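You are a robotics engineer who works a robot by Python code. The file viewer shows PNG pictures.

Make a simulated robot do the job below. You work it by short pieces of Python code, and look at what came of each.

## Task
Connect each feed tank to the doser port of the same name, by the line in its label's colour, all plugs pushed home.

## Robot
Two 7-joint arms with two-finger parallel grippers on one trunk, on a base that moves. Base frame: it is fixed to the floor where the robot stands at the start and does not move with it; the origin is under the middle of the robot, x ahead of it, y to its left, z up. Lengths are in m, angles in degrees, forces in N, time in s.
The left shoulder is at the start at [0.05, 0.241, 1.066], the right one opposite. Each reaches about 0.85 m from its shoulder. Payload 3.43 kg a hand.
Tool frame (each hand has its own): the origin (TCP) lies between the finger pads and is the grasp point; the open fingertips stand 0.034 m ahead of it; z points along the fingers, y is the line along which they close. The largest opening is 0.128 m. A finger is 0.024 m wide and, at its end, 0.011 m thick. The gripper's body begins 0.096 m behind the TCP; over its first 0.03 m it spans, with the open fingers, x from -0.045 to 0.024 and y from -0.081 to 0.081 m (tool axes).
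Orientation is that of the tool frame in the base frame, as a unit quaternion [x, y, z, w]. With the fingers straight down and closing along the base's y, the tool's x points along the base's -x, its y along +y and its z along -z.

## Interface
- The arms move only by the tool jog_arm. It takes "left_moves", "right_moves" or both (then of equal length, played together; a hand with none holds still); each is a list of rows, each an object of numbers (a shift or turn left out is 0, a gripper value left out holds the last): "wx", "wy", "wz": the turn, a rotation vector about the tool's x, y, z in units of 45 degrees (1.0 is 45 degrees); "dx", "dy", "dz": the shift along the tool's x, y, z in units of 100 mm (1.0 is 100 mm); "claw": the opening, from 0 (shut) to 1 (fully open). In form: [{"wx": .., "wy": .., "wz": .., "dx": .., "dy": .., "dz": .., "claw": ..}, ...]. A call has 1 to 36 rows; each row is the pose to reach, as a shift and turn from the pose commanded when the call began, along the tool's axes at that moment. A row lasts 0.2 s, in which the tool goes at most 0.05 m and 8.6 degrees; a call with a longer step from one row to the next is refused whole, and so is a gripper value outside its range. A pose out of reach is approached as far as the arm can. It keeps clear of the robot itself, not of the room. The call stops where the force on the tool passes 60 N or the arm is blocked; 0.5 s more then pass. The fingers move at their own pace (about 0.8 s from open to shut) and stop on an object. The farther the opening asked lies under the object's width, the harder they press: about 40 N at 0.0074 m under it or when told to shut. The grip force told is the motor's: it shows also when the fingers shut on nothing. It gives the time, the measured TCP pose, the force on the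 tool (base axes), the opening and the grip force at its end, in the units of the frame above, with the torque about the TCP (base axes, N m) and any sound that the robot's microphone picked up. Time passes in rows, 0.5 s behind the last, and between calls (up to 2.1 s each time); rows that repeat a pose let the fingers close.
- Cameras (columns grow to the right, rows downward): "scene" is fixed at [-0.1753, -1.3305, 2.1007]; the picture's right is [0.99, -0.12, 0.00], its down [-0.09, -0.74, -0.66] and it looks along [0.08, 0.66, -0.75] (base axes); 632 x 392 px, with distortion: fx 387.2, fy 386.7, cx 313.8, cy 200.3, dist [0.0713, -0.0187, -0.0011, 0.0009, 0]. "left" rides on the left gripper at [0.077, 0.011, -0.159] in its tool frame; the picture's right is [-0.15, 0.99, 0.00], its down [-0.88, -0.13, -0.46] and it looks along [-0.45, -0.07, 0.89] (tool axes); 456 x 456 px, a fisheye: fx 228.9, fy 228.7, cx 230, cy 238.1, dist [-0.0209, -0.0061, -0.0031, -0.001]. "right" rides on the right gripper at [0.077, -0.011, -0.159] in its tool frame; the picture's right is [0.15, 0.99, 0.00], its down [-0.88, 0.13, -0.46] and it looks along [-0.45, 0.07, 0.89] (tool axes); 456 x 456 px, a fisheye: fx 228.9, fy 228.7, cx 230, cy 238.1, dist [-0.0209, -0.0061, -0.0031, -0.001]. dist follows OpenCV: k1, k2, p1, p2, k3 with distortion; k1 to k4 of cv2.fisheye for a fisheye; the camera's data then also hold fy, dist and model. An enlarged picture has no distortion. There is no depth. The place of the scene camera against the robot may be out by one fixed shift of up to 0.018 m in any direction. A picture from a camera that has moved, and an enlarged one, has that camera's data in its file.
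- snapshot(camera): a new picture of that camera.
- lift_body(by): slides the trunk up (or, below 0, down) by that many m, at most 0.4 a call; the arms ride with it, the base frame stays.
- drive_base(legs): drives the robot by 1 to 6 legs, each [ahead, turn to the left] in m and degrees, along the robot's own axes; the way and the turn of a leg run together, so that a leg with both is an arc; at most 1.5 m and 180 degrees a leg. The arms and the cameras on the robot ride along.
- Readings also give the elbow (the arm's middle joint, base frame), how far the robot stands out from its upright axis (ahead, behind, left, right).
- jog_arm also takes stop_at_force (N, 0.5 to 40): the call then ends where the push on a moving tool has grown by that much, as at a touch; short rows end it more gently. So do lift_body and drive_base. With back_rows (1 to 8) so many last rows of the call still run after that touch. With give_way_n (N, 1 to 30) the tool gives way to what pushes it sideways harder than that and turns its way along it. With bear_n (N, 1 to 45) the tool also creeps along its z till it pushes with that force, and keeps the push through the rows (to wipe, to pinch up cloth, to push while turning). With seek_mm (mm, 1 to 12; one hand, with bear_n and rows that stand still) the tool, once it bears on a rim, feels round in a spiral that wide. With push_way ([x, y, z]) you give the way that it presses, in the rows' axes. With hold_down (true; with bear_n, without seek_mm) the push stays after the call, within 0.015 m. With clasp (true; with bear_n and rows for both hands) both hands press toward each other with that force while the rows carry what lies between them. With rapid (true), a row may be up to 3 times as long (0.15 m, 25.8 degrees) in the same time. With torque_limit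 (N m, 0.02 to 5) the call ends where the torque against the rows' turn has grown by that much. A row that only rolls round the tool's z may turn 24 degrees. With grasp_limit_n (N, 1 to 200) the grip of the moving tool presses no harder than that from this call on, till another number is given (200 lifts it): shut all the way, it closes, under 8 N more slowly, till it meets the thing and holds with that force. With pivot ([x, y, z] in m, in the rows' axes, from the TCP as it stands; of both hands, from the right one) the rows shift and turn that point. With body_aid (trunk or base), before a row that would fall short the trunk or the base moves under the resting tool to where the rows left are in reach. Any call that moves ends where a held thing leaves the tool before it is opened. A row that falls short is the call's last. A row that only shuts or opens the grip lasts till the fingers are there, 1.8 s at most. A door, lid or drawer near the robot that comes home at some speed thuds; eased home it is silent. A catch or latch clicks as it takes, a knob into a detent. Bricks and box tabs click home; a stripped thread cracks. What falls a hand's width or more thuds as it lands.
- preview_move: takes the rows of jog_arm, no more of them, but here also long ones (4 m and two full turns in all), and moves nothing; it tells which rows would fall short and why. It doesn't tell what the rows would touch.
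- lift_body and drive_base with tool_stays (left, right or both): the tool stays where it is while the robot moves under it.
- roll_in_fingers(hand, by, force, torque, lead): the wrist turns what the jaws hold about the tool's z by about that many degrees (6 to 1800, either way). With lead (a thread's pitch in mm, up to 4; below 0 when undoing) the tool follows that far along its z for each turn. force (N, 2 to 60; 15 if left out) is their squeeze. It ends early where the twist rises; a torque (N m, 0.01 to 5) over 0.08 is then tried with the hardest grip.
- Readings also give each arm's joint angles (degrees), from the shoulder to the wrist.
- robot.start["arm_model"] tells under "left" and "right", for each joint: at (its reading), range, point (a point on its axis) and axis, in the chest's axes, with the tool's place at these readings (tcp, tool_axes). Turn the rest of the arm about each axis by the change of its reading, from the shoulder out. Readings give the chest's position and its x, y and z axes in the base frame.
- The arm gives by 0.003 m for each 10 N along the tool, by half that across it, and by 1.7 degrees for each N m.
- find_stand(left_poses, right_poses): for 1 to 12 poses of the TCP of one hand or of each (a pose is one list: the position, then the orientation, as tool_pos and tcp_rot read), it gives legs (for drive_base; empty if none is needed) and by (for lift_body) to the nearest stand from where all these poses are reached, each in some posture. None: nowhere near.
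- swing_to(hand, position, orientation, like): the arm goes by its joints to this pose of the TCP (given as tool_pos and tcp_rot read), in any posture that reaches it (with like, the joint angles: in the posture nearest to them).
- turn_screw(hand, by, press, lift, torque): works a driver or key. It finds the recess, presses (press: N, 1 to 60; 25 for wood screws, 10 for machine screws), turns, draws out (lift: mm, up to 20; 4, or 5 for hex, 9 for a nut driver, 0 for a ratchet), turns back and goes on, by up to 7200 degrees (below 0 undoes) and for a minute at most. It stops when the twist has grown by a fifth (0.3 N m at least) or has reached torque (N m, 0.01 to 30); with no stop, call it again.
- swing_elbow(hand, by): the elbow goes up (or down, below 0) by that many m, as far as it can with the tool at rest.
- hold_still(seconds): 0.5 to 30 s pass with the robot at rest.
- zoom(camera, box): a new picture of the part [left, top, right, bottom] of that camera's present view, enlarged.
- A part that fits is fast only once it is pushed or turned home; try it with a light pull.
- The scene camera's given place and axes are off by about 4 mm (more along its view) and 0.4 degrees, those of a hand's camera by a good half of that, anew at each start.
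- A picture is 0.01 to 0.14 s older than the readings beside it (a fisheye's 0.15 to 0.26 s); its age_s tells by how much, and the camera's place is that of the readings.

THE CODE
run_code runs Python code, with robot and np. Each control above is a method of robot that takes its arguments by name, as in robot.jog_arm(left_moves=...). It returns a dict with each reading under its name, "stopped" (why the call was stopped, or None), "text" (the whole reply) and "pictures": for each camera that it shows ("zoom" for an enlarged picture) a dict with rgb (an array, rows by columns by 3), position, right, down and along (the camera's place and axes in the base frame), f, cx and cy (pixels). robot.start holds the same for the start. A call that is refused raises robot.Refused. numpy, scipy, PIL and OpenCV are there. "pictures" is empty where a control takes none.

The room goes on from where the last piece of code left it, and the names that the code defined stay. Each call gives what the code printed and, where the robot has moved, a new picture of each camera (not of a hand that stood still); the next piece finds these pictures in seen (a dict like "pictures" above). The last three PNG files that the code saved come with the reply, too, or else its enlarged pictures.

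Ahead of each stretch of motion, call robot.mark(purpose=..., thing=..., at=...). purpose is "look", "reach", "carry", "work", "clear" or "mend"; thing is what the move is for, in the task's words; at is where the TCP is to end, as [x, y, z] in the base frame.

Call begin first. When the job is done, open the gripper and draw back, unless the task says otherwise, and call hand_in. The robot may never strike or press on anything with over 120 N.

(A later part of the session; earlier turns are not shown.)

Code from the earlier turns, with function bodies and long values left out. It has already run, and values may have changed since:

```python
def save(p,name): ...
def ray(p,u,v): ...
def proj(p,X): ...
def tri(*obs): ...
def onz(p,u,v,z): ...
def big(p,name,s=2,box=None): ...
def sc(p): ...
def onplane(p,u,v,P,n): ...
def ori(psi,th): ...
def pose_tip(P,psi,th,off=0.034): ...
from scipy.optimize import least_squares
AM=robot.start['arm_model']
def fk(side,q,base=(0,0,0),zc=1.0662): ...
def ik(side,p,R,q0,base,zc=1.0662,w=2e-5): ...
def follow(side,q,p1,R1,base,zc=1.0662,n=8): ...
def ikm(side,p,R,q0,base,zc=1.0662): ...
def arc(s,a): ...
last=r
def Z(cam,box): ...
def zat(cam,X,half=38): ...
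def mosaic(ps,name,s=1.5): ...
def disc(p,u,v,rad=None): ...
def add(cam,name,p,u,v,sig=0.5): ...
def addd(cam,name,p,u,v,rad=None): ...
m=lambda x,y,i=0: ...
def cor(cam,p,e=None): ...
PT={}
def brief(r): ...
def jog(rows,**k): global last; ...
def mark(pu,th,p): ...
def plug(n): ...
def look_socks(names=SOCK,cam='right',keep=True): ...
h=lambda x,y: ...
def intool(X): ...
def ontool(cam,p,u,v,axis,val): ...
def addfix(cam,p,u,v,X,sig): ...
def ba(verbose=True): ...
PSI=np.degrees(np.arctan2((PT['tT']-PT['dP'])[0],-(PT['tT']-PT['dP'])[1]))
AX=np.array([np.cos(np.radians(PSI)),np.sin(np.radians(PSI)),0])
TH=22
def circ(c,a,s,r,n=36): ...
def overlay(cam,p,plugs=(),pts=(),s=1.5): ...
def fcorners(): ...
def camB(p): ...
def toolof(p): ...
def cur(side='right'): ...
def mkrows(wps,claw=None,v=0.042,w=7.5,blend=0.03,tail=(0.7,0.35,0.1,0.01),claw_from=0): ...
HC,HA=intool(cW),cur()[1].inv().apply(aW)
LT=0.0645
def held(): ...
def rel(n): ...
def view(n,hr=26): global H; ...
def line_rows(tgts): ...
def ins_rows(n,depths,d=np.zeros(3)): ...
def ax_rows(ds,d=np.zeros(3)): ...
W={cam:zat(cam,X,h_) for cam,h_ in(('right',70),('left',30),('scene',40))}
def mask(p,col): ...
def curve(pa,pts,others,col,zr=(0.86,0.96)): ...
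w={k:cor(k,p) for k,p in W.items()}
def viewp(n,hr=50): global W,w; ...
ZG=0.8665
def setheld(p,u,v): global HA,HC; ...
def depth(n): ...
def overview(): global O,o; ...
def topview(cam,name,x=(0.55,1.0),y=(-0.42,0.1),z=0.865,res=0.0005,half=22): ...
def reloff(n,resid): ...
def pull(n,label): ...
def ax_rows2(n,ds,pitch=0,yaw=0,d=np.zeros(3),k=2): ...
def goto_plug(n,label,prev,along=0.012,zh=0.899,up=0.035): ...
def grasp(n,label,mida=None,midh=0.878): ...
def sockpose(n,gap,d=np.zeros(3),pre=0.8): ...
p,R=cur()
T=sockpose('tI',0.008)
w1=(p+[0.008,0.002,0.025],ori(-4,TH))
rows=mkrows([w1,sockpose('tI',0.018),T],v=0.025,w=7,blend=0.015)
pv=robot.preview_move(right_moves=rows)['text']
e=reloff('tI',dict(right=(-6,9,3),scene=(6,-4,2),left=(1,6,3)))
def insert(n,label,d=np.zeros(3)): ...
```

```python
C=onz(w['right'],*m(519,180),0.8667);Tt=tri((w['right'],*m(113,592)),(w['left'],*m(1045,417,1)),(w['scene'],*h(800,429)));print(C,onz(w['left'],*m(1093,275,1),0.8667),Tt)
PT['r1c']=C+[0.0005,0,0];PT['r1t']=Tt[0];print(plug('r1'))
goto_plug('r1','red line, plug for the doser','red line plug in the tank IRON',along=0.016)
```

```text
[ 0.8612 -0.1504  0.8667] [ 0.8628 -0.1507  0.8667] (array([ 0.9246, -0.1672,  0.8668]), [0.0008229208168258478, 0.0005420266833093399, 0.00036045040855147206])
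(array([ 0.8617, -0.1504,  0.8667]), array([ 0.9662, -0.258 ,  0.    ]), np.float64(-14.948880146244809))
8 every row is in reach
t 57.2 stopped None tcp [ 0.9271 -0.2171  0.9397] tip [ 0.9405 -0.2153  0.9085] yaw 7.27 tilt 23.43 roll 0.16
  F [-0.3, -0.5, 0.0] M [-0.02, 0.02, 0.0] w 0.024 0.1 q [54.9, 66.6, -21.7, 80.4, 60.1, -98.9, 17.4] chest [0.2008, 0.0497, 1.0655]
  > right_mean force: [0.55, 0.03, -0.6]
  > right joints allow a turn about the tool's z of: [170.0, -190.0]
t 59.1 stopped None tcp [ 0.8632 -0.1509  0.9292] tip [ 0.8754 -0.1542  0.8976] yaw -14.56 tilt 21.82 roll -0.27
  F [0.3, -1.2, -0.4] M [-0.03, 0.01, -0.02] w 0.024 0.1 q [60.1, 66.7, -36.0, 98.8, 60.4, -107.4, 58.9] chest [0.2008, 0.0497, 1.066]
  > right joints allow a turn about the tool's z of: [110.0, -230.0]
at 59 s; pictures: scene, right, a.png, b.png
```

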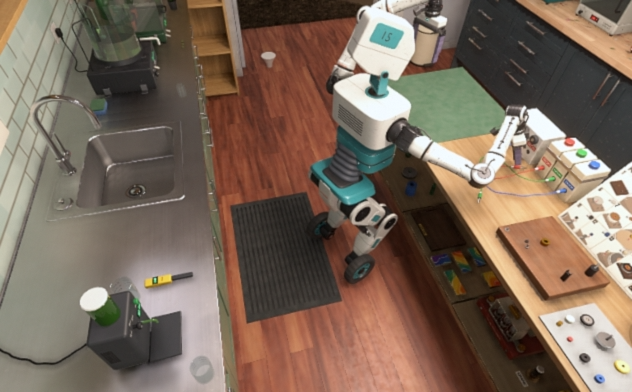

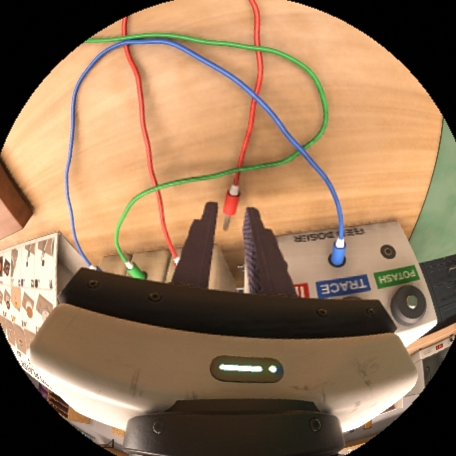

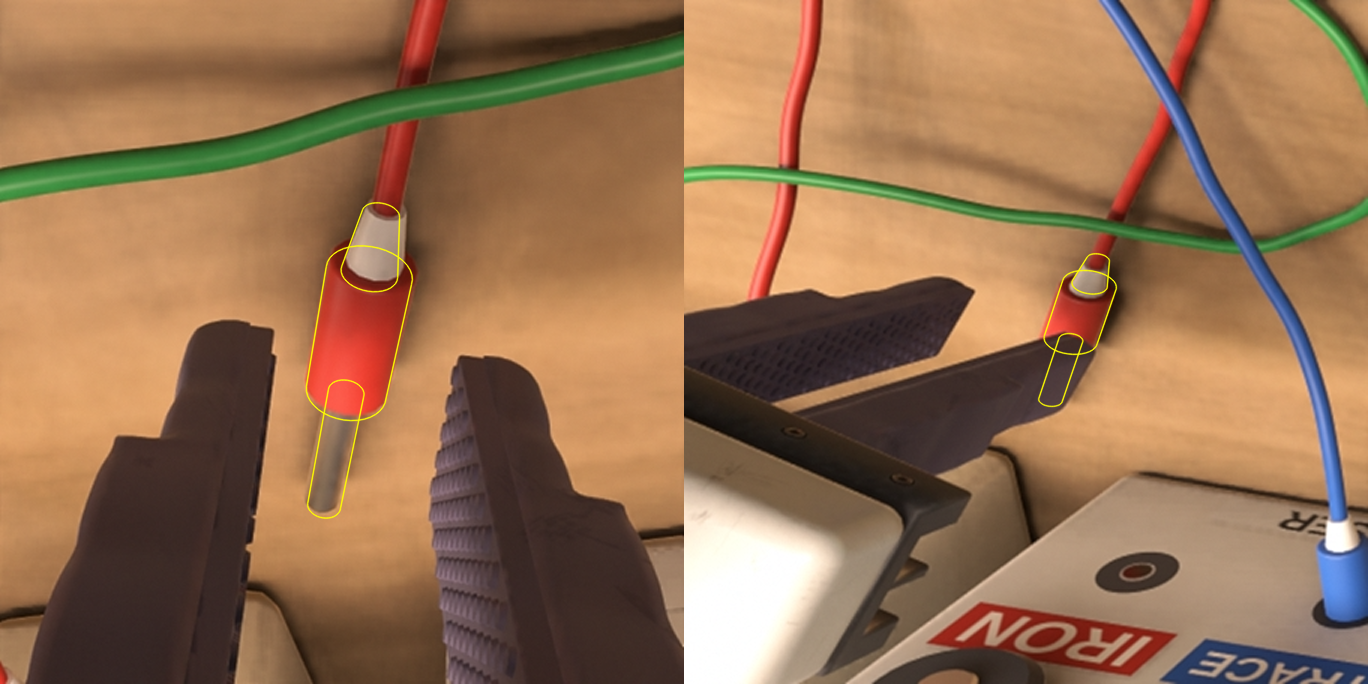

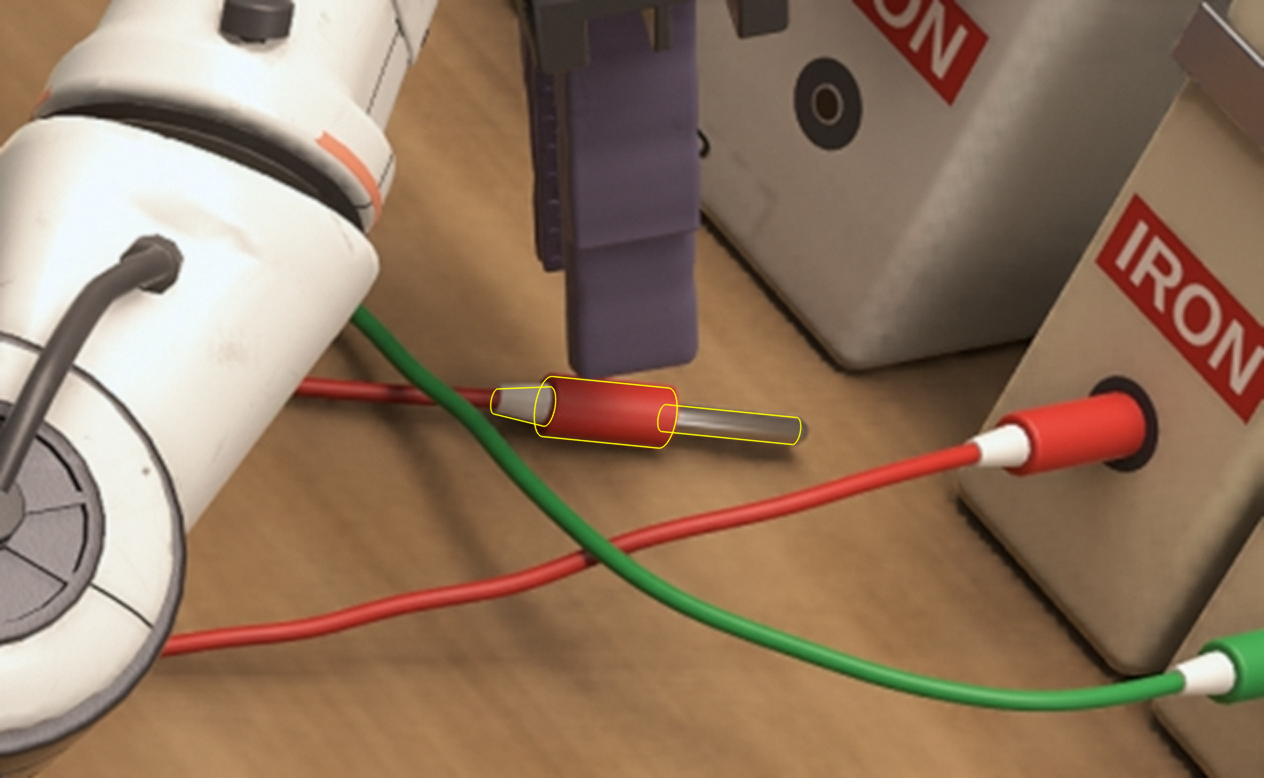

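```python
SG=0.020
grasp('r1','red line, plug for the doser')
```

```text
t 60.2 stopped None tcp [ 0.8688 -0.1535  0.8991] tip [ 0.8812 -0.1568  0.8676] yaw -15.17 tilt 22.04 roll 0.20
  F [0.0, 0.3, 0.4] M [-0.01, -0.01, 0.0] w 0.024 0.0 q [55.3, 67.8, -36.4, 98.9, 59.5, -102.2, 60.2] chest [0.2008, 0.0497, 1.066]
  > right joints allow a turn about the tool's z of: [120.0, -230.0]
[ 0.881  -0.1556  0.8665]
t 61.0 stopped None tcp [ 0.8689 -0.1537  0.8992] tip [ 0.8812 -0.1569  0.8677] yaw -15.17 tilt 22.04 roll 0.19
  F [0.8, 0.1, 0.7] M [-0.01, 0.01, 0.01] w 0.0121 40.4 q [55.3, 67.8, -36.4, 98.9, 59.4, -102.2, 60.2] chest [0.2008, 0.0497, 1.066]
  > right_mean force: [0.02, -0.04, 0.2]
  > right joints allow a turn about the tool's z of: [120.0, -230.0]
at 61 s; pictures: scene, right, a.png, b.png
```

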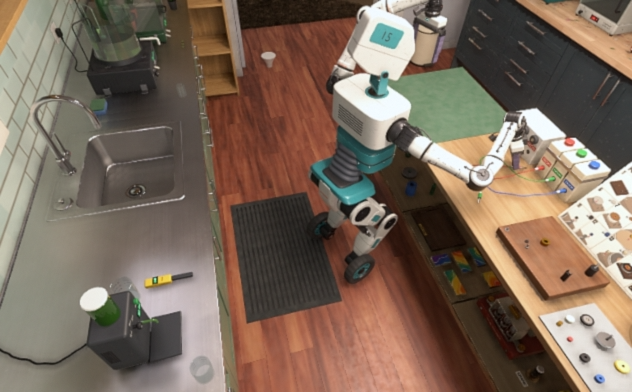

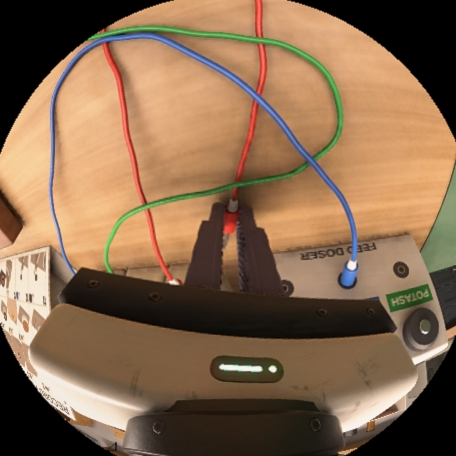

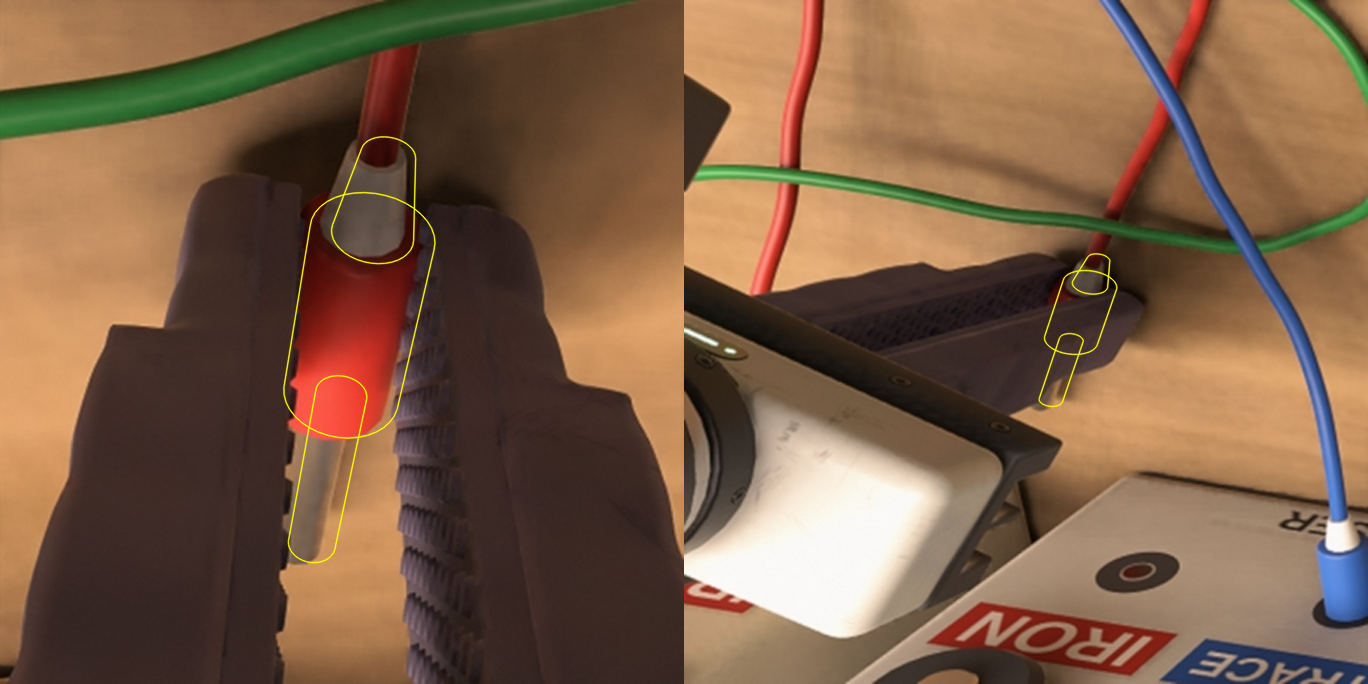

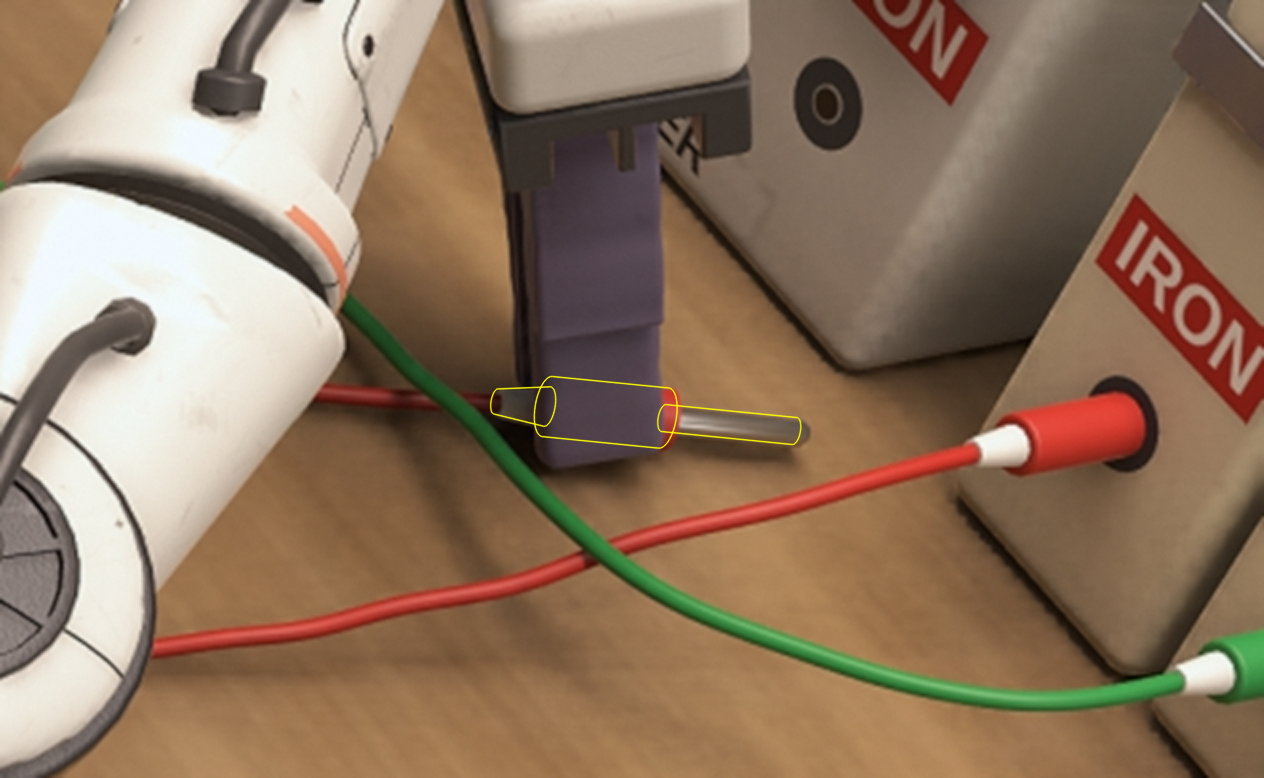

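```python
setheld(W['right'],*m(378,153));print('finger front at',(np.array([-0.012,0,0.034])-HC)@HA)
p,R=cur();T=sockpose('dI',0.008)
w1=(p+[0.001,0.004,0.02],ori(-10,TH))
rows=mkrows([w1,sockpose('dI',0.017),T],v=0.025,w=7,blend=0.015)
pv=robot.preview_move(right_moves=rows)['text'];print(len(rows),pv);assert 'every' in pv
mark('carry','red line plug to the doser port IRON',T[0]);jog(rows);rel('dI');view('dI')
```

```text
[0.0195 0.0001 0.0268] [-0.9269  0.      0.3753]
finger front at 0.031880017576178046
8 every row is in reach
t 62.7 stopped None tcp [ 0.8767 -0.1165  0.9423] tip [ 0.8896 -0.1149  0.9109] yaw 7.69 tilt 22.56 roll -0.22
  F [-0.3, -0.4, -0.9] M [0.05, 0.01, -0.04] w 0.0121 40.1 q [62.0, 64.6, -35.3, 95.9, 64.1, -102.4, 37.5] chest [0.2009, 0.0497, 1.066]
  > right joints allow a turn about the tool's z of: [140.0, -210.0]
pin tip rel. socket mm: along -8.3 left 1.3 up 0.3; pitch 0.52 yaw 0.12
at 63 s; pictures: scene, right, a.png, b.png
```

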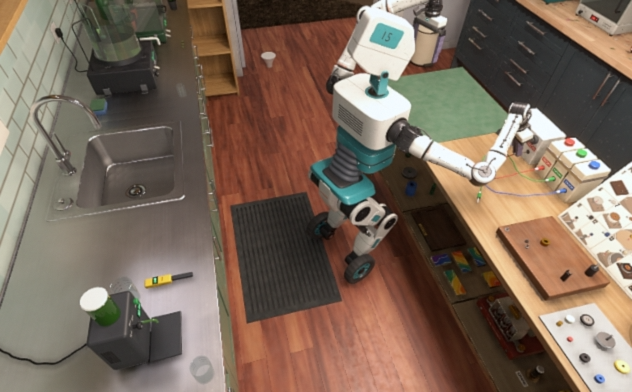

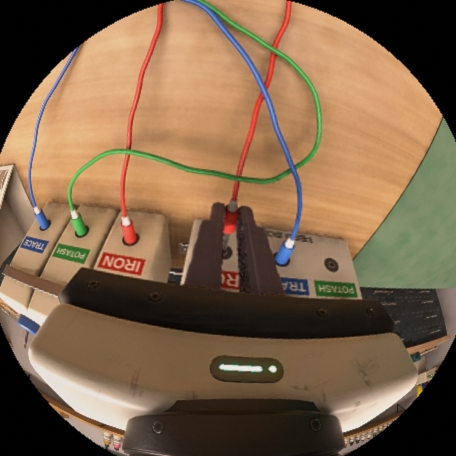

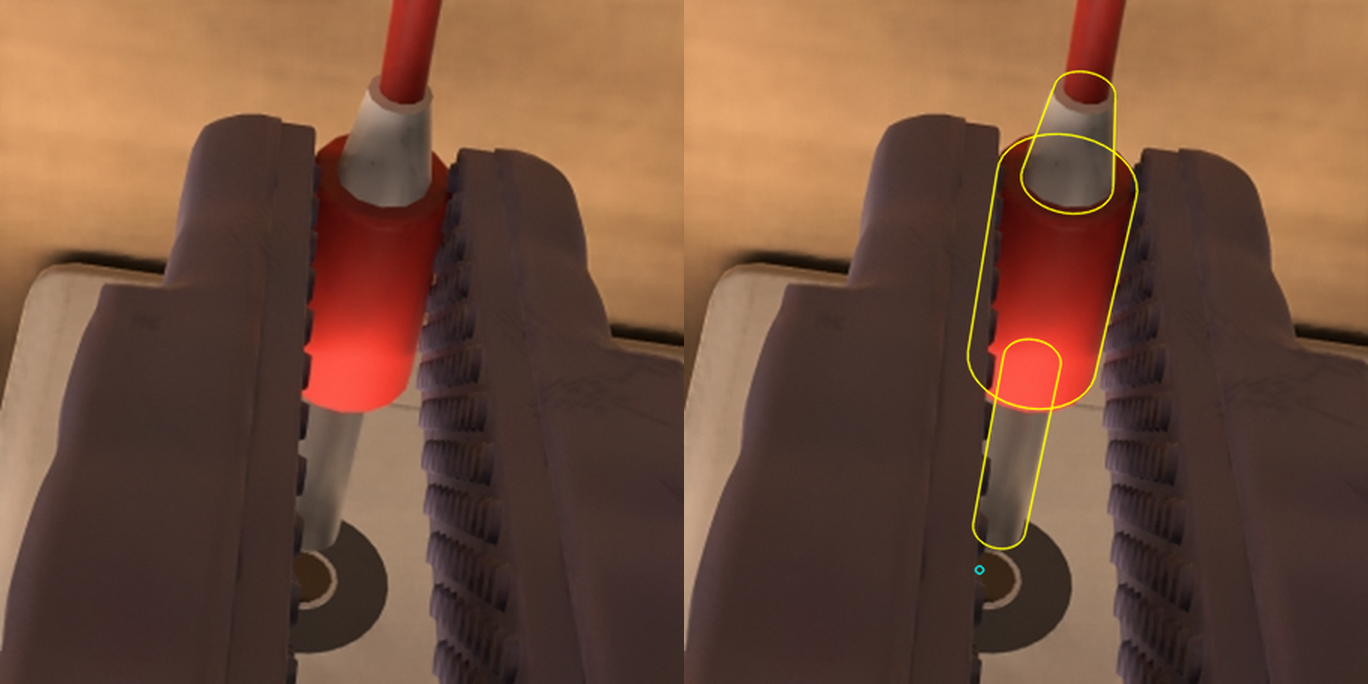

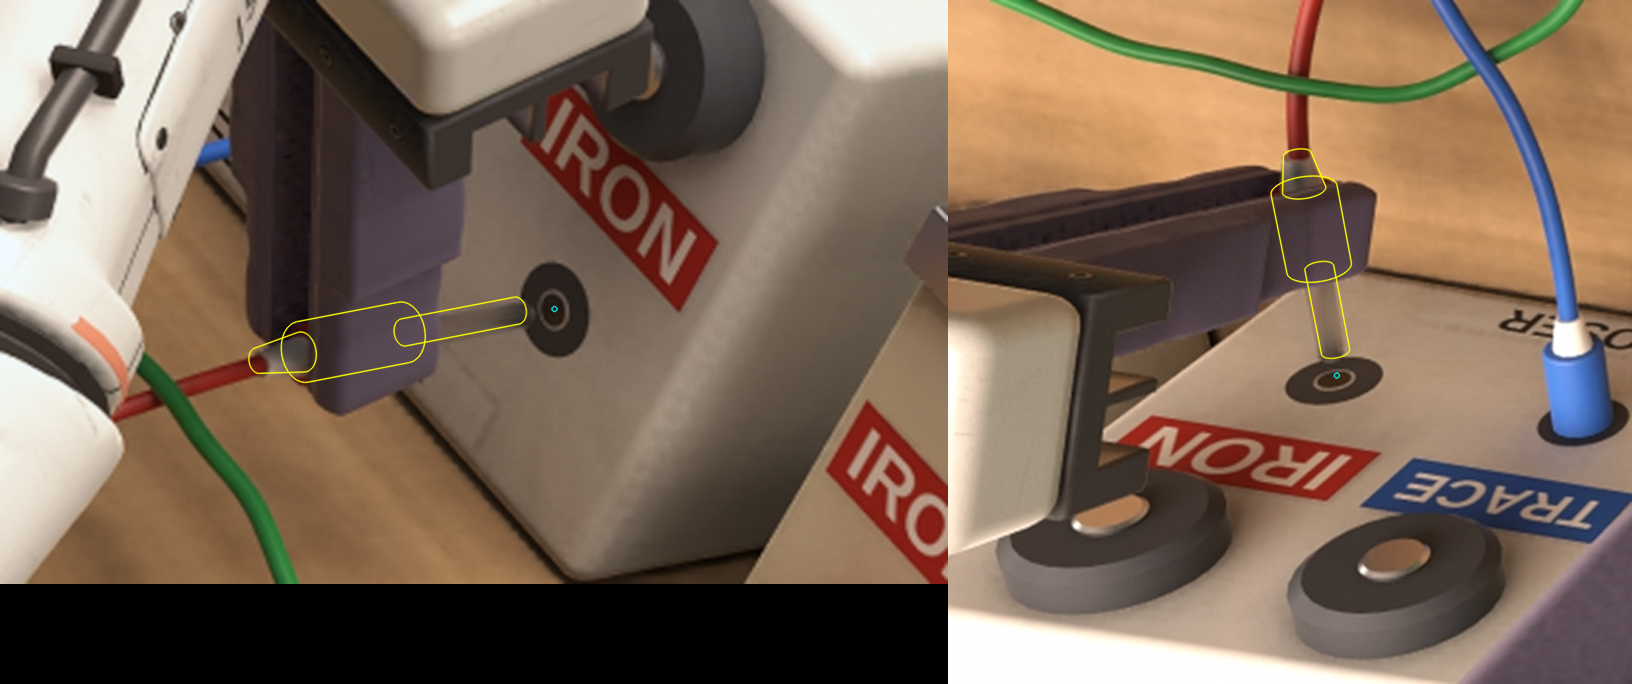

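```python
e=reloff('dI',dict(right=(-13,-7,3),scene=(4,4,2),left=(1,-2,3)))
ok=insert('dI','red line plug into the doser port IRON',-e);view('dI');topview('left','c.png')
```

```text
extra tip offset mm (along,left,up) [ 0.4  -1.21 -0.82] sd [0.52 0.28 0.46]
t 64.6 stopped None tcp [ 0.8937 -0.115   0.9409] tip [ 0.9065 -0.1134  0.9094] yaw 7.56 tilt 22.21 roll -0.16
  F [-5.0, -1.8, 0.4] M [-0.03, 0.14, -0.08] w 0.0121 40.3 q [64.4, 61.7, -36.4, 90.6, 61.9, -102.6, 34.6] chest [0.2004, 0.0495, 1.066]
  > right joints allow a turn about the tool's z of: [140.0, -210.0]
pin tip rel. socket mm: along 8.6 left 0.4 up -1.4; pitch 0.17 yaw -0.01
t 66.4 stopped None tcp [ 0.9128 -0.1131  0.9421] tip [ 0.9254 -0.1117  0.9105] yaw 7.57 tilt 21.86 roll -0.53
  F [-14.8, -3.0, 0.7] M [-0.08, 0.43, -0.07] w 0.012 39.7 q [66.9, 58.7, -37.6, 84.9, 59.6, -102.2, 31.5] chest [0.1999, 0.0492, 1.0662]
  > right joints allow a turn about the tool's z of: [150.0, -200.0]
  > heard: snap
pin tip rel. socket mm: along 27.6 left -0.4 up -0.5; pitch -0.19 yaw -0.00
t 67.2 stopped None tcp [ 0.9121 -0.1127  0.942 ] tip [ 0.9255 -0.1111  0.9108] yaw 7.40 tilt 23.30 roll -0.33
  F [4.9, -0.8, -0.5] M [-0.02, -0.04, -0.09] w 0.012 40.0 q [65.5, 59.9, -37.0, 87.4, 59.7, -101.2, 32.9] chest [0.2016, 0.0491, 1.0664]
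  > right joints allow a turn about the tool's z of: [150.0, -210.0]
pin tip rel. socket mm: along 27.8 left 0.1 up 0.8; pitch 1.26 yaw -0.16
at 67 s; pictures: scene, right, a.png, b.png, c.png
```

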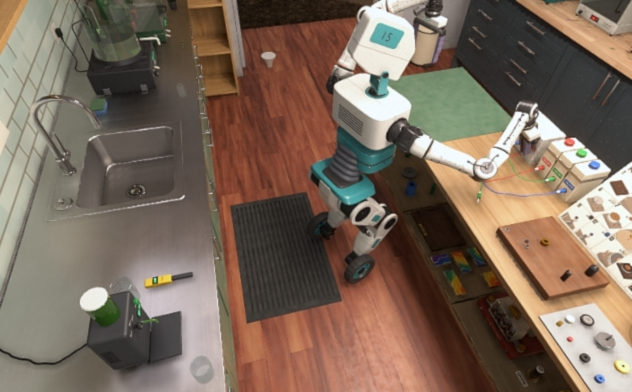

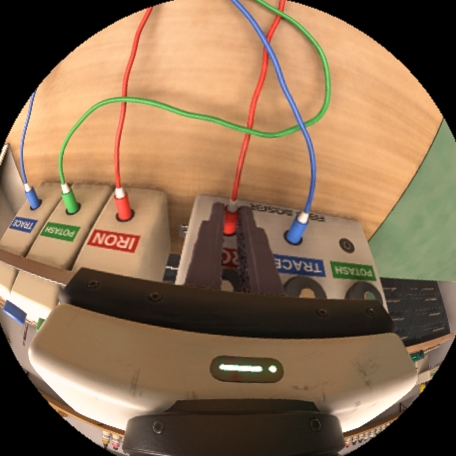

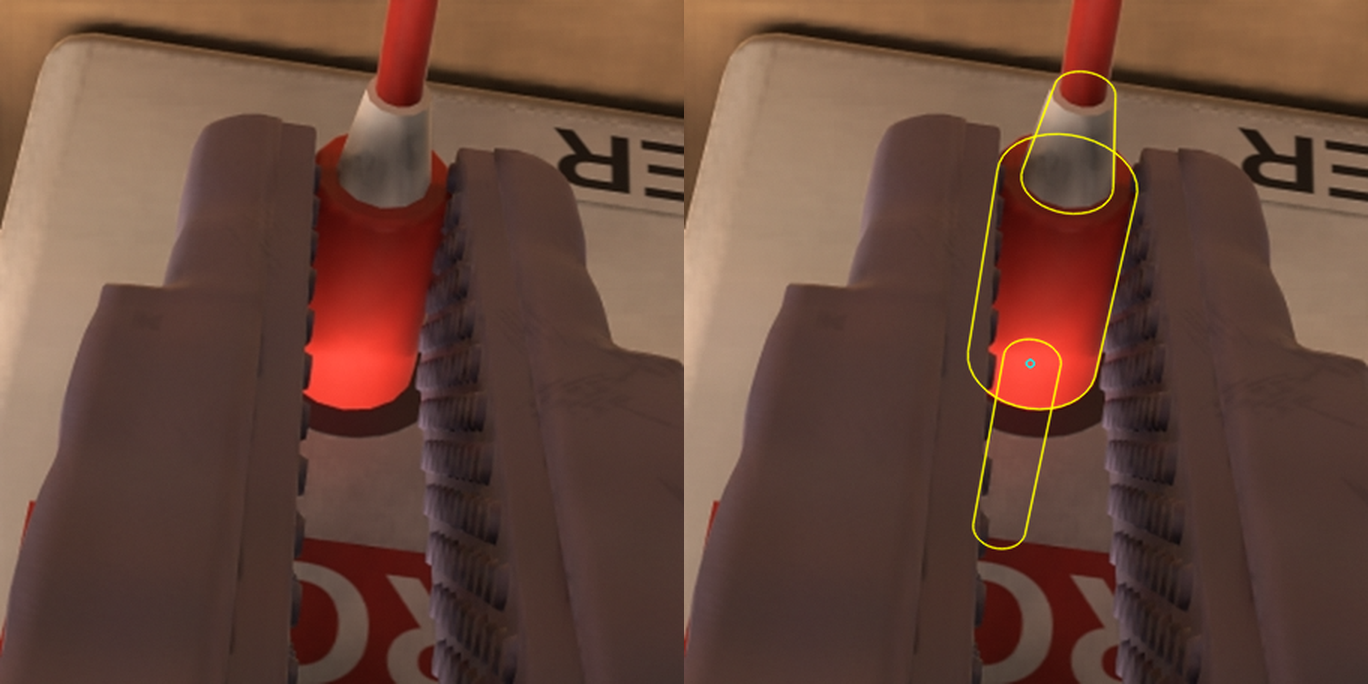

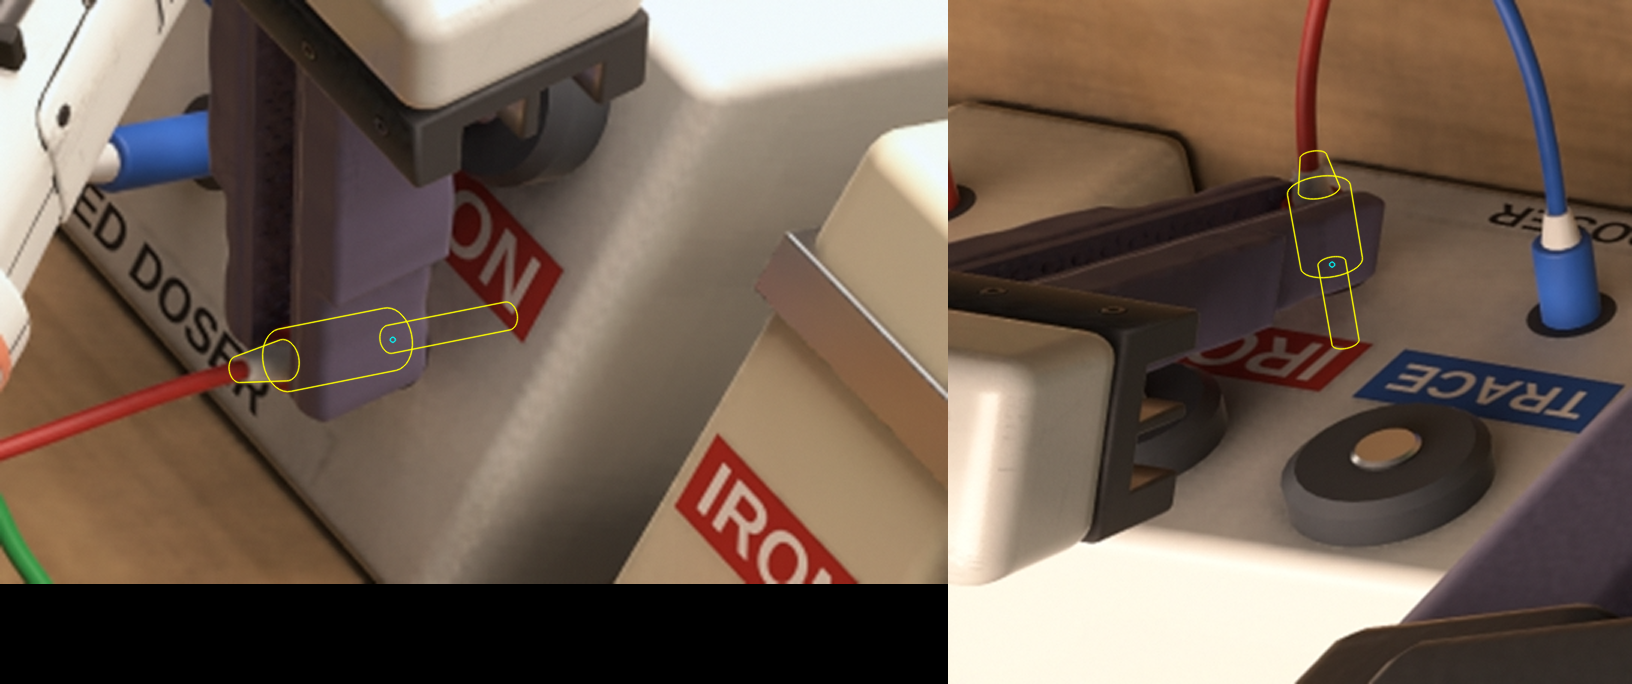

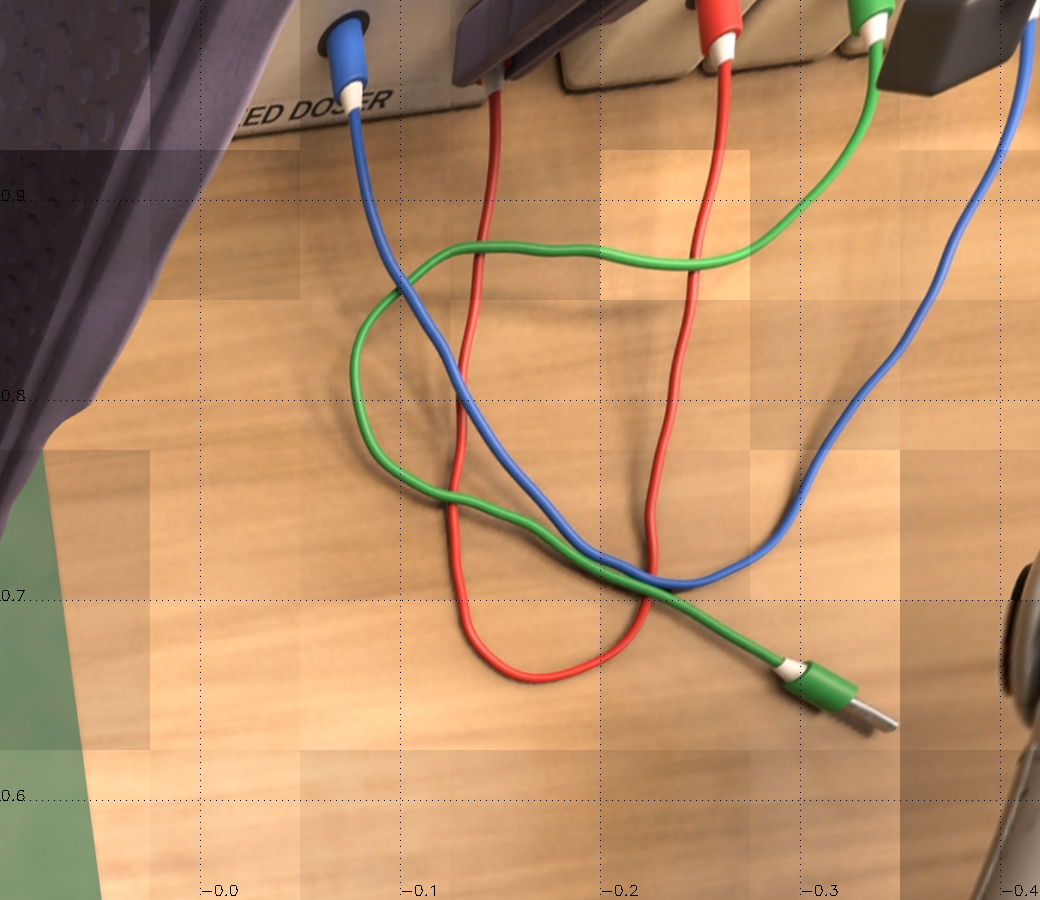

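```python
PT['g1c']=np.array([0.666,-0.287,0.867]);PT['g1t']=np.array([0.634,-0.345,0.867]);viewp('g1')
base=(0.2008,0.0495,28.0);q0=np.array(last['right_joint angles']);print(fk('right',q0,base)[0],cur()[0])
rg=np.array(AM['right']['range'])
def ik_e(p,R,q0,ez,zc=1.066):
    def f(q):
        a,b,pts=fk('right',q,base,zc);return np.r_[a-p,0.2*(b*R.inv()).as_rotvec(),0.05*(pts[3][2]-zc-ez),1e-6*(q-q0)]
    r=least_squares(f,q0);return r.x,np.linalg.norm(r.fun[:6])
c,a,psi=plug('g1');print(psi)
for th in (22,16):
    p,R=pose_tip(c+a*0.02,psi,th)
    for ez in (-0.05,0,0.05,0.1,0.15,0.2,0.25):
        q,e=ik_e(p,R,np.array([20,95,-10,115,90,-105,170.]),ez);print(th,ez,q.round(0),round(e,4))
p,R=sockpose('dP',-0.033)
for ez in (-0.05,0,0.05,0.1,0.15,0.2):
    q,e=ik_e(p,R,q0,ez);print('dP',ez,q.round(0),round(e,4))
```

```text
[ 0.9105 -0.1132  0.941 ] [ 0.9121 -0.1127  0.942 ]
-118.88658176691074
22 -0.05 [ 160.  101. -142.  116.   81. -131.  163.] 0.0
22 0 [  96.   96.  -86.  116.   88. -121.  164.] 0.0
22 0.05 [  39.  102.  -36.  116.   94. -111.  164.] 0.0
22 0.1 [  21.  110.  -25.  116.  100. -101.  163.] 0.0
22 0.15 [ 11. 120. -23. 116. 106. -90. 160.] 0.0
22 0.2 [  3. 132. -24. 116. 114. -78. 156.] 0.0
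22 0.25 [ -8. 147. -29. 116. 128. -63. 146.] 0.0
16 -0.05 [ 143.  103. -123.  117.   83. -127.  161.] 0.0
16 0 [  94.  101.  -82.  117.   90. -117.  162.] 0.0
16 0.05 [  54.  105.  -49.  117.   96. -106.  161.] 0.0
16 0.1 [ 33. 113. -36. 117. 101. -96. 160.] 0.0
16 0.15 [ 20. 122. -31. 117. 108. -86. 157.] 0.0
16 0.2 [ 10. 132. -31. 117. 116. -74. 152.] 0.0
16 0.25 [ -1. 146. -34. 117. 129. -60. 142.] 0.0
dP -0.05 [  74.   43.  -47.   83.   55. -104.   44.] 0.0
dP 0 [ 88.  49. -70.  83.  68. -94.  50.] 0.0
dP 0.05 [104.  50. -94.  83.  80. -84.  53.] 0.0
dP 0.1 [ 119.   48. -118.   83.   91.  -73.   54.] 0.0
dP 0.15 [ 131.   41. -139.   83.  105.  -62.   52.] 0.0
dP 0.2 [ 140.   28. -161.   83.  126.  -48.   44.] 0.0
at 67 s; pictures: a.png, b.png
```

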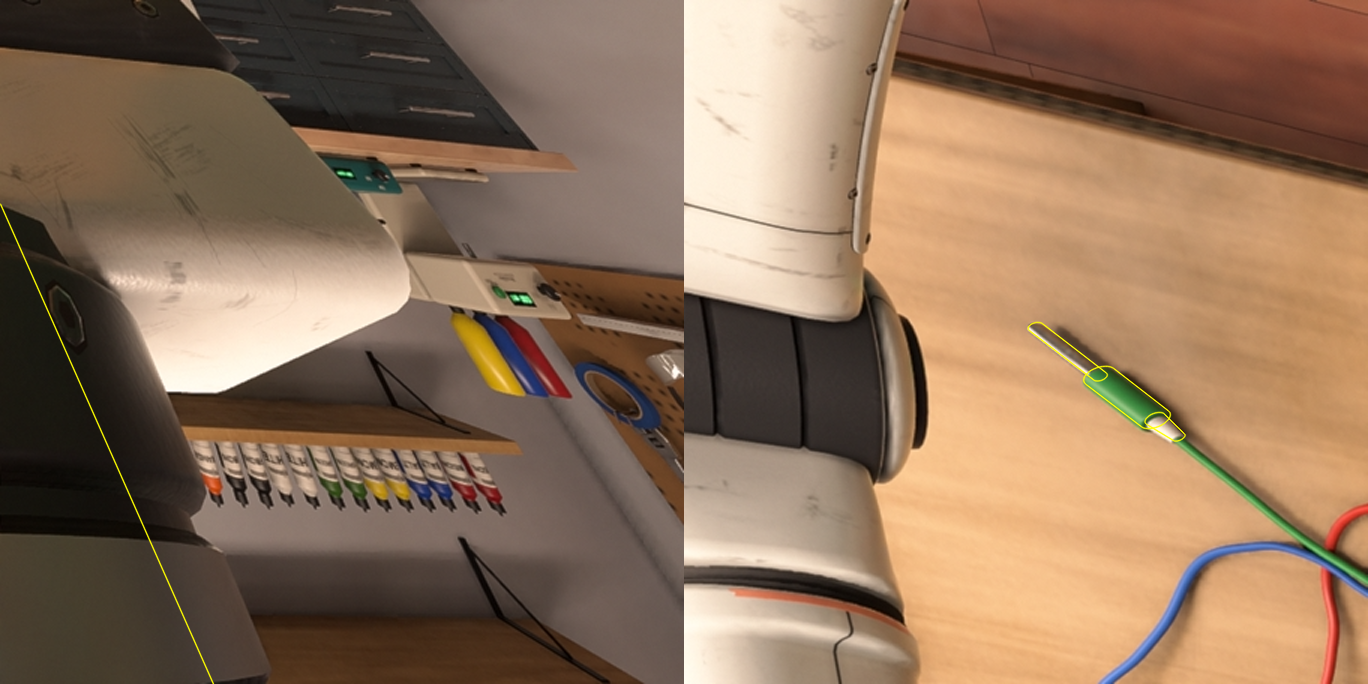

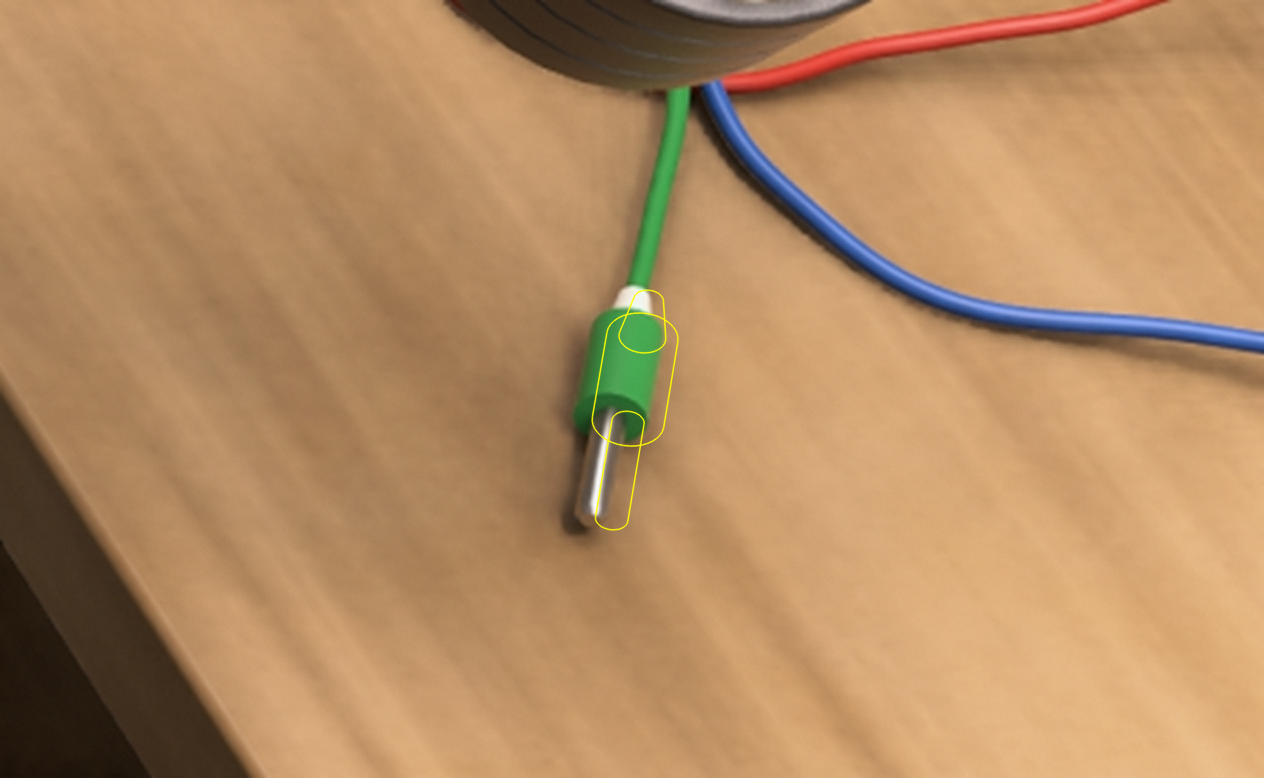

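```python
C=onz(w['scene'],*h(635,298),0.8667);Tt=onz(w['scene'],*h(592,513),0.8667);print(C,Tt,np.linalg.norm(Tt-C))
print(onz(w['left'],*m(1178,440,1),0.8667),onz(w['left'],*m(1034,328,1),0.8667))
PT['g1c']=C;PT['g1t']=Tt;c,a,psi=plug('g1');print(psi)
p,R=cur();hv=c+a*0.012;hv[2]=0.899;hov=pose_tip(hv,psi,TH)
def chain(wps):
    return mkrows(wps,v=0.04,w=7.8,blend=0.025)
wp_in=[(p-AX*0.02+[0,0,0.035],R),pose_tip([0.80,-0.19,0.965],-45,TH),pose_tip(hv+[0.02,0.015,0.035],psi+12,TH),hov]
rows=chain(wp_in);print(len(rows),robot.preview_move(right_moves=rows)['text'])
g=c+a*SG;g[2]=ZG
wp_out=[pose_tip([0.655,-0.28,0.925],-108,TH),pose_tip([0.655,-0.10,0.975],-48,TH),pose_tip([0.71,0.04,0.96],2,TH),pose_tip([0.81,0.02,0.925],7.5,TH),sockpose('dP',0.03),sockpose('dP',0.008)]
print(robot.preview_move(right_moves=rows+line_rows([pose_tip(g,psi,TH)]+wp_out+[sockpose('dP',-0.035)]))['text'])
```

```text
[ 0.6636 -0.286   0.8667] [ 0.632  -0.341   0.8667] 0.06344418047519321
[ 0.668  -0.2877  0.8667] [ 0.6361 -0.3442  0.8667]
-119.95167238163717
21 right hand would fall short: row 14, 15, 16, 17, 18, 19, 20, 21 (row 14: joint 3, 6 at its end (1 is at the shoulder); short by 0.014 m and 6.0 degrees; another posture of the arm reaches the last pose; with body_aid the robot looks for a place from which the rows are in reach)
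right hand would fall short: row 14, 15, 16, 17, 18, 19, 20, 21, 22, 23, 24 (row 14: joint 3, 6 at its end (1 is at the shoulder); short by 0.014 m and 6.0 degrees; another posture of the arm reaches the last pose; with body_aid the robot looks for a place from which the rows are in reach)
at 67 s; pictures: scene
```

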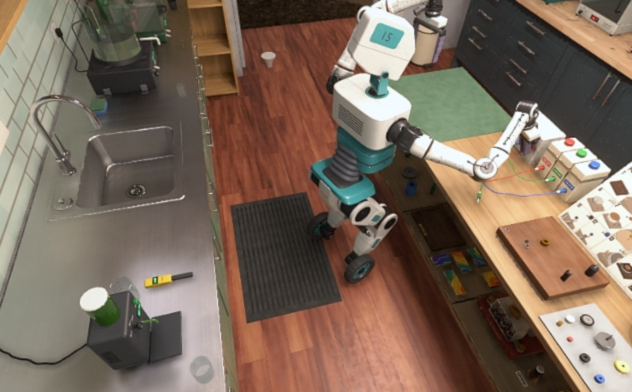

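```python
up=(p-AX*0.035+[0,0,0.045],R)
qa,_,_=follow('right',q0,*up,base);print(qa.round(0))
hv=c+a*0.010;hv[2]=0.915;hov=pose_tip(hv,psi,TH)
for ez in (0.13,0.16,0.19):
    qb,e=ik_e(*hov,np.array([15,115,-23,116,103,-95,162.]),ez);print(ez,qb.round(0),e)
    for s_ in np.linspace(0,1,9):
        pp,RR,pts=fk('right',qa+(qb-qa)*s_,base);body=pp+RR.apply([[x,y,-0.096] for x in(-0.045,0.024) for y in(-.081,.081)])
        print('   ',(pp+RR.apply([0,0,.034])).round(3),'body to face',round(float(((body-PT['tI'])@AX).max()),3),'elbow',pts[3].round(2))
```

```text
[  69.   62.  -35.   93.   63. -109.   36.]
0.13 [  15.  116.  -14.  113.  107. -104.  162.] 1.5929915535255227e-08
    [ 0.891 -0.116  0.956] body to face -0.061 elbow [ 0.62 -0.3   1.03]
    [ 0.867 -0.155  0.927] body to face -0.058 elbow [ 0.6  -0.34  1.02]
    [ 0.839 -0.191  0.907] body to face -0.063 elbow [ 0.57 -0.36  1.03]
    [ 0.808 -0.222  0.895] body to face -0.078 elbow [ 0.55 -0.39  1.05]
    [ 0.777 -0.249  0.89 ] body to face -0.101 elbow [ 0.52 -0.4   1.07]
    [ 0.746 -0.269  0.891] body to face -0.13 elbow [ 0.51 -0.41  1.09]
    [ 0.716 -0.284  0.897] body to face -0.155 elbow [ 0.49 -0.41  1.13]
    [ 0.687 -0.292  0.905] body to face -0.174 elbow [ 0.48 -0.41  1.16]
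    [ 0.659 -0.295  0.915] body to face -0.197 elbow [ 0.48 -0.4   1.2 ]
0.16 [ 12. 122. -16. 113. 111. -97. 160.] 5.4920758554877653e-08
    [ 0.891 -0.116  0.956] body to face -0.061 elbow [ 0.62 -0.3   1.03]
    [ 0.867 -0.158  0.925] body to face -0.058 elbow [ 0.59 -0.34  1.03]
    [ 0.838 -0.197  0.904] body to face -0.064 elbow [ 0.57 -0.37  1.03]
    [ 0.807 -0.23   0.892] body to face -0.08 elbow [ 0.54 -0.39  1.05]
    [ 0.776 -0.258  0.888] body to face -0.104 elbow [ 0.51 -0.41  1.08]
    [ 0.744 -0.278  0.89 ] body to face -0.133 elbow [ 0.5  -0.41  1.11]
    [ 0.714 -0.29   0.897] body to face -0.157 elbow [ 0.48 -0.41  1.15]
    [ 0.686 -0.296  0.906] body to face -0.176 elbow [ 0.47 -0.4   1.19]
    [ 0.659 -0.295  0.915] body to face -0.197 elbow [ 0.47 -0.38  1.23]
0.19 [  8. 129. -18. 113. 115. -90. 157.] 7.031502729434369e-09
    [ 0.891 -0.116  0.956] body to face -0.061 elbow [ 0.62 -0.3   1.03]
    [ 0.867 -0.162  0.922] body to face -0.058 elbow [ 0.59 -0.34  1.03]
    [ 0.838 -0.204  0.9  ] body to face -0.066 elbow [ 0.56 -0.37  1.04]
    [ 0.806 -0.239  0.888] body to face -0.083 elbow [ 0.53 -0.4   1.06]
    [ 0.773 -0.267  0.885] body to face -0.107 elbow [ 0.5  -0.41  1.09]
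    [ 0.742 -0.287  0.889] body to face -0.137 elbow [ 0.48 -0.42  1.13]
    [ 0.712 -0.297  0.898] body to face -0.16 elbow [ 0.47 -0.41  1.17]
    [ 0.684 -0.3    0.907] body to face -0.178 elbow [ 0.47 -0.39  1.22]
    [ 0.659 -0.295  0.915] body to face -0.197 elbow [ 0.47 -0.36  1.26]
at 67 s; pictures: none, as the robot has not moved
```

```python
up=pose_tip([0.845,-0.135,1.0],0,TH+4)
wp_up=[(p-AX*0.02+[0,0,0.035],R),up]
print(robot.preview_move(right_moves=mkrows(wp_up,tail=(0.7,0.35)))['text'])
qa,_,_=follow('right',q0,*up,base);print(qa.round(0))
hv=c+a*0.006;hv[2]=0.945;hov=pose_tip(hv,psi,TH)
qb,e=ik_e(*hov,np.array([15,115,-23,116,103,-95,162.]),0.17);print(qb.round(0),e)
for s_ in np.linspace(0,1,9):
    pp,RR,pts=fk('right',qa+(qb-qa)*s_,base);print('   ',(pp+RR.apply([0,0,.034])).round(3),'elbow',pts[3].round(2))
```

```text
every row is in reach
[  75.   68.  -36.  104.   69. -115.   49.]
[  11.  124.  -12.  110.  114. -101.  158.] 4.91293995097796e-07
    [ 0.845 -0.135  1.   ] elbow [ 0.6  -0.33  1.05]
    [ 0.825 -0.173  0.964] elbow [ 0.58 -0.36  1.05]
    [ 0.8   -0.209  0.94 ] elbow [ 0.55 -0.38  1.05]
    [ 0.773 -0.24   0.925] elbow [ 0.52 -0.4   1.07]
    [ 0.746 -0.265  0.919] elbow [ 0.5  -0.41  1.1 ]
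    [ 0.72  -0.283  0.921] elbow [ 0.48 -0.42  1.13]
    [ 0.697 -0.294  0.928] elbow [ 0.47 -0.41  1.16]
    [ 0.678 -0.296  0.936] elbow [ 0.47 -0.4   1.2 ]
    [ 0.661 -0.291  0.945] elbow [ 0.47 -0.38  1.24]
at 67 s; pictures: scene
```

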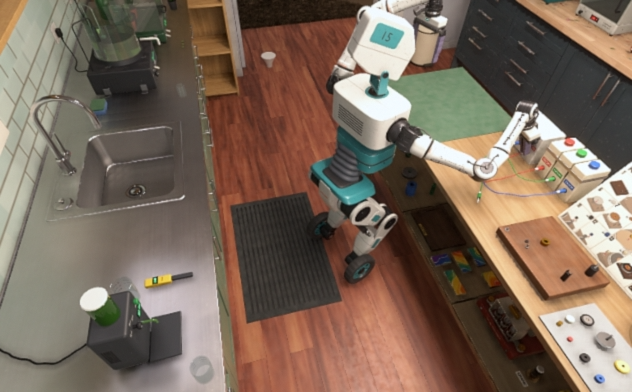

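```python
mark('clear','red line plug in the doser port IRON',up[0]);jog([{'claw':0.22}]+mkrows(wp_up,tail=(0.7,0.35)))
mark('reach','green line, plug for the doser',hov[0])
last=robot.swing_to(hand='right',position=[float(x) for x in hov[0]],orientation=[float(x) for x in hov[1].as_quat()],like=[float(x) for x in qb]);brief(last);viewp('g1')
```

```text
t 69.9 stopped None tcp [ 0.828  -0.1343  1.0305] tip [ 0.8428 -0.1341  0.9999] yaw 0.39 tilt 25.87 roll 0.20
  F [0.4, 0.3, 0.6] M [0.04, -0.01, 0.03] w 0.028 0.1 q [81.7, 71.2, -45.8, 104.3, 72.9, -111.0, 50.1] chest [0.2015, 0.0496, 1.0665]
  > right joints allow a turn about the tool's z of: [120.0, -220.0]
t 72.7 stopped None tcp [ 0.6682 -0.2809  0.9768] tip [ 0.6618 -0.2919  0.9453] yaw -120.31 tilt 21.86 roll -0.00
  F [0.1, 0.3, -0.2] M [-0.01, 0.0, 0.0] w 0.028 0.1 q [11.2, 124.2, -12.2, 110.4, 114.1, -100.5, 158.6] chest [0.1999, 0.05, 1.0662]
at 73 s; pictures: scene, right, a.png, b.png
```

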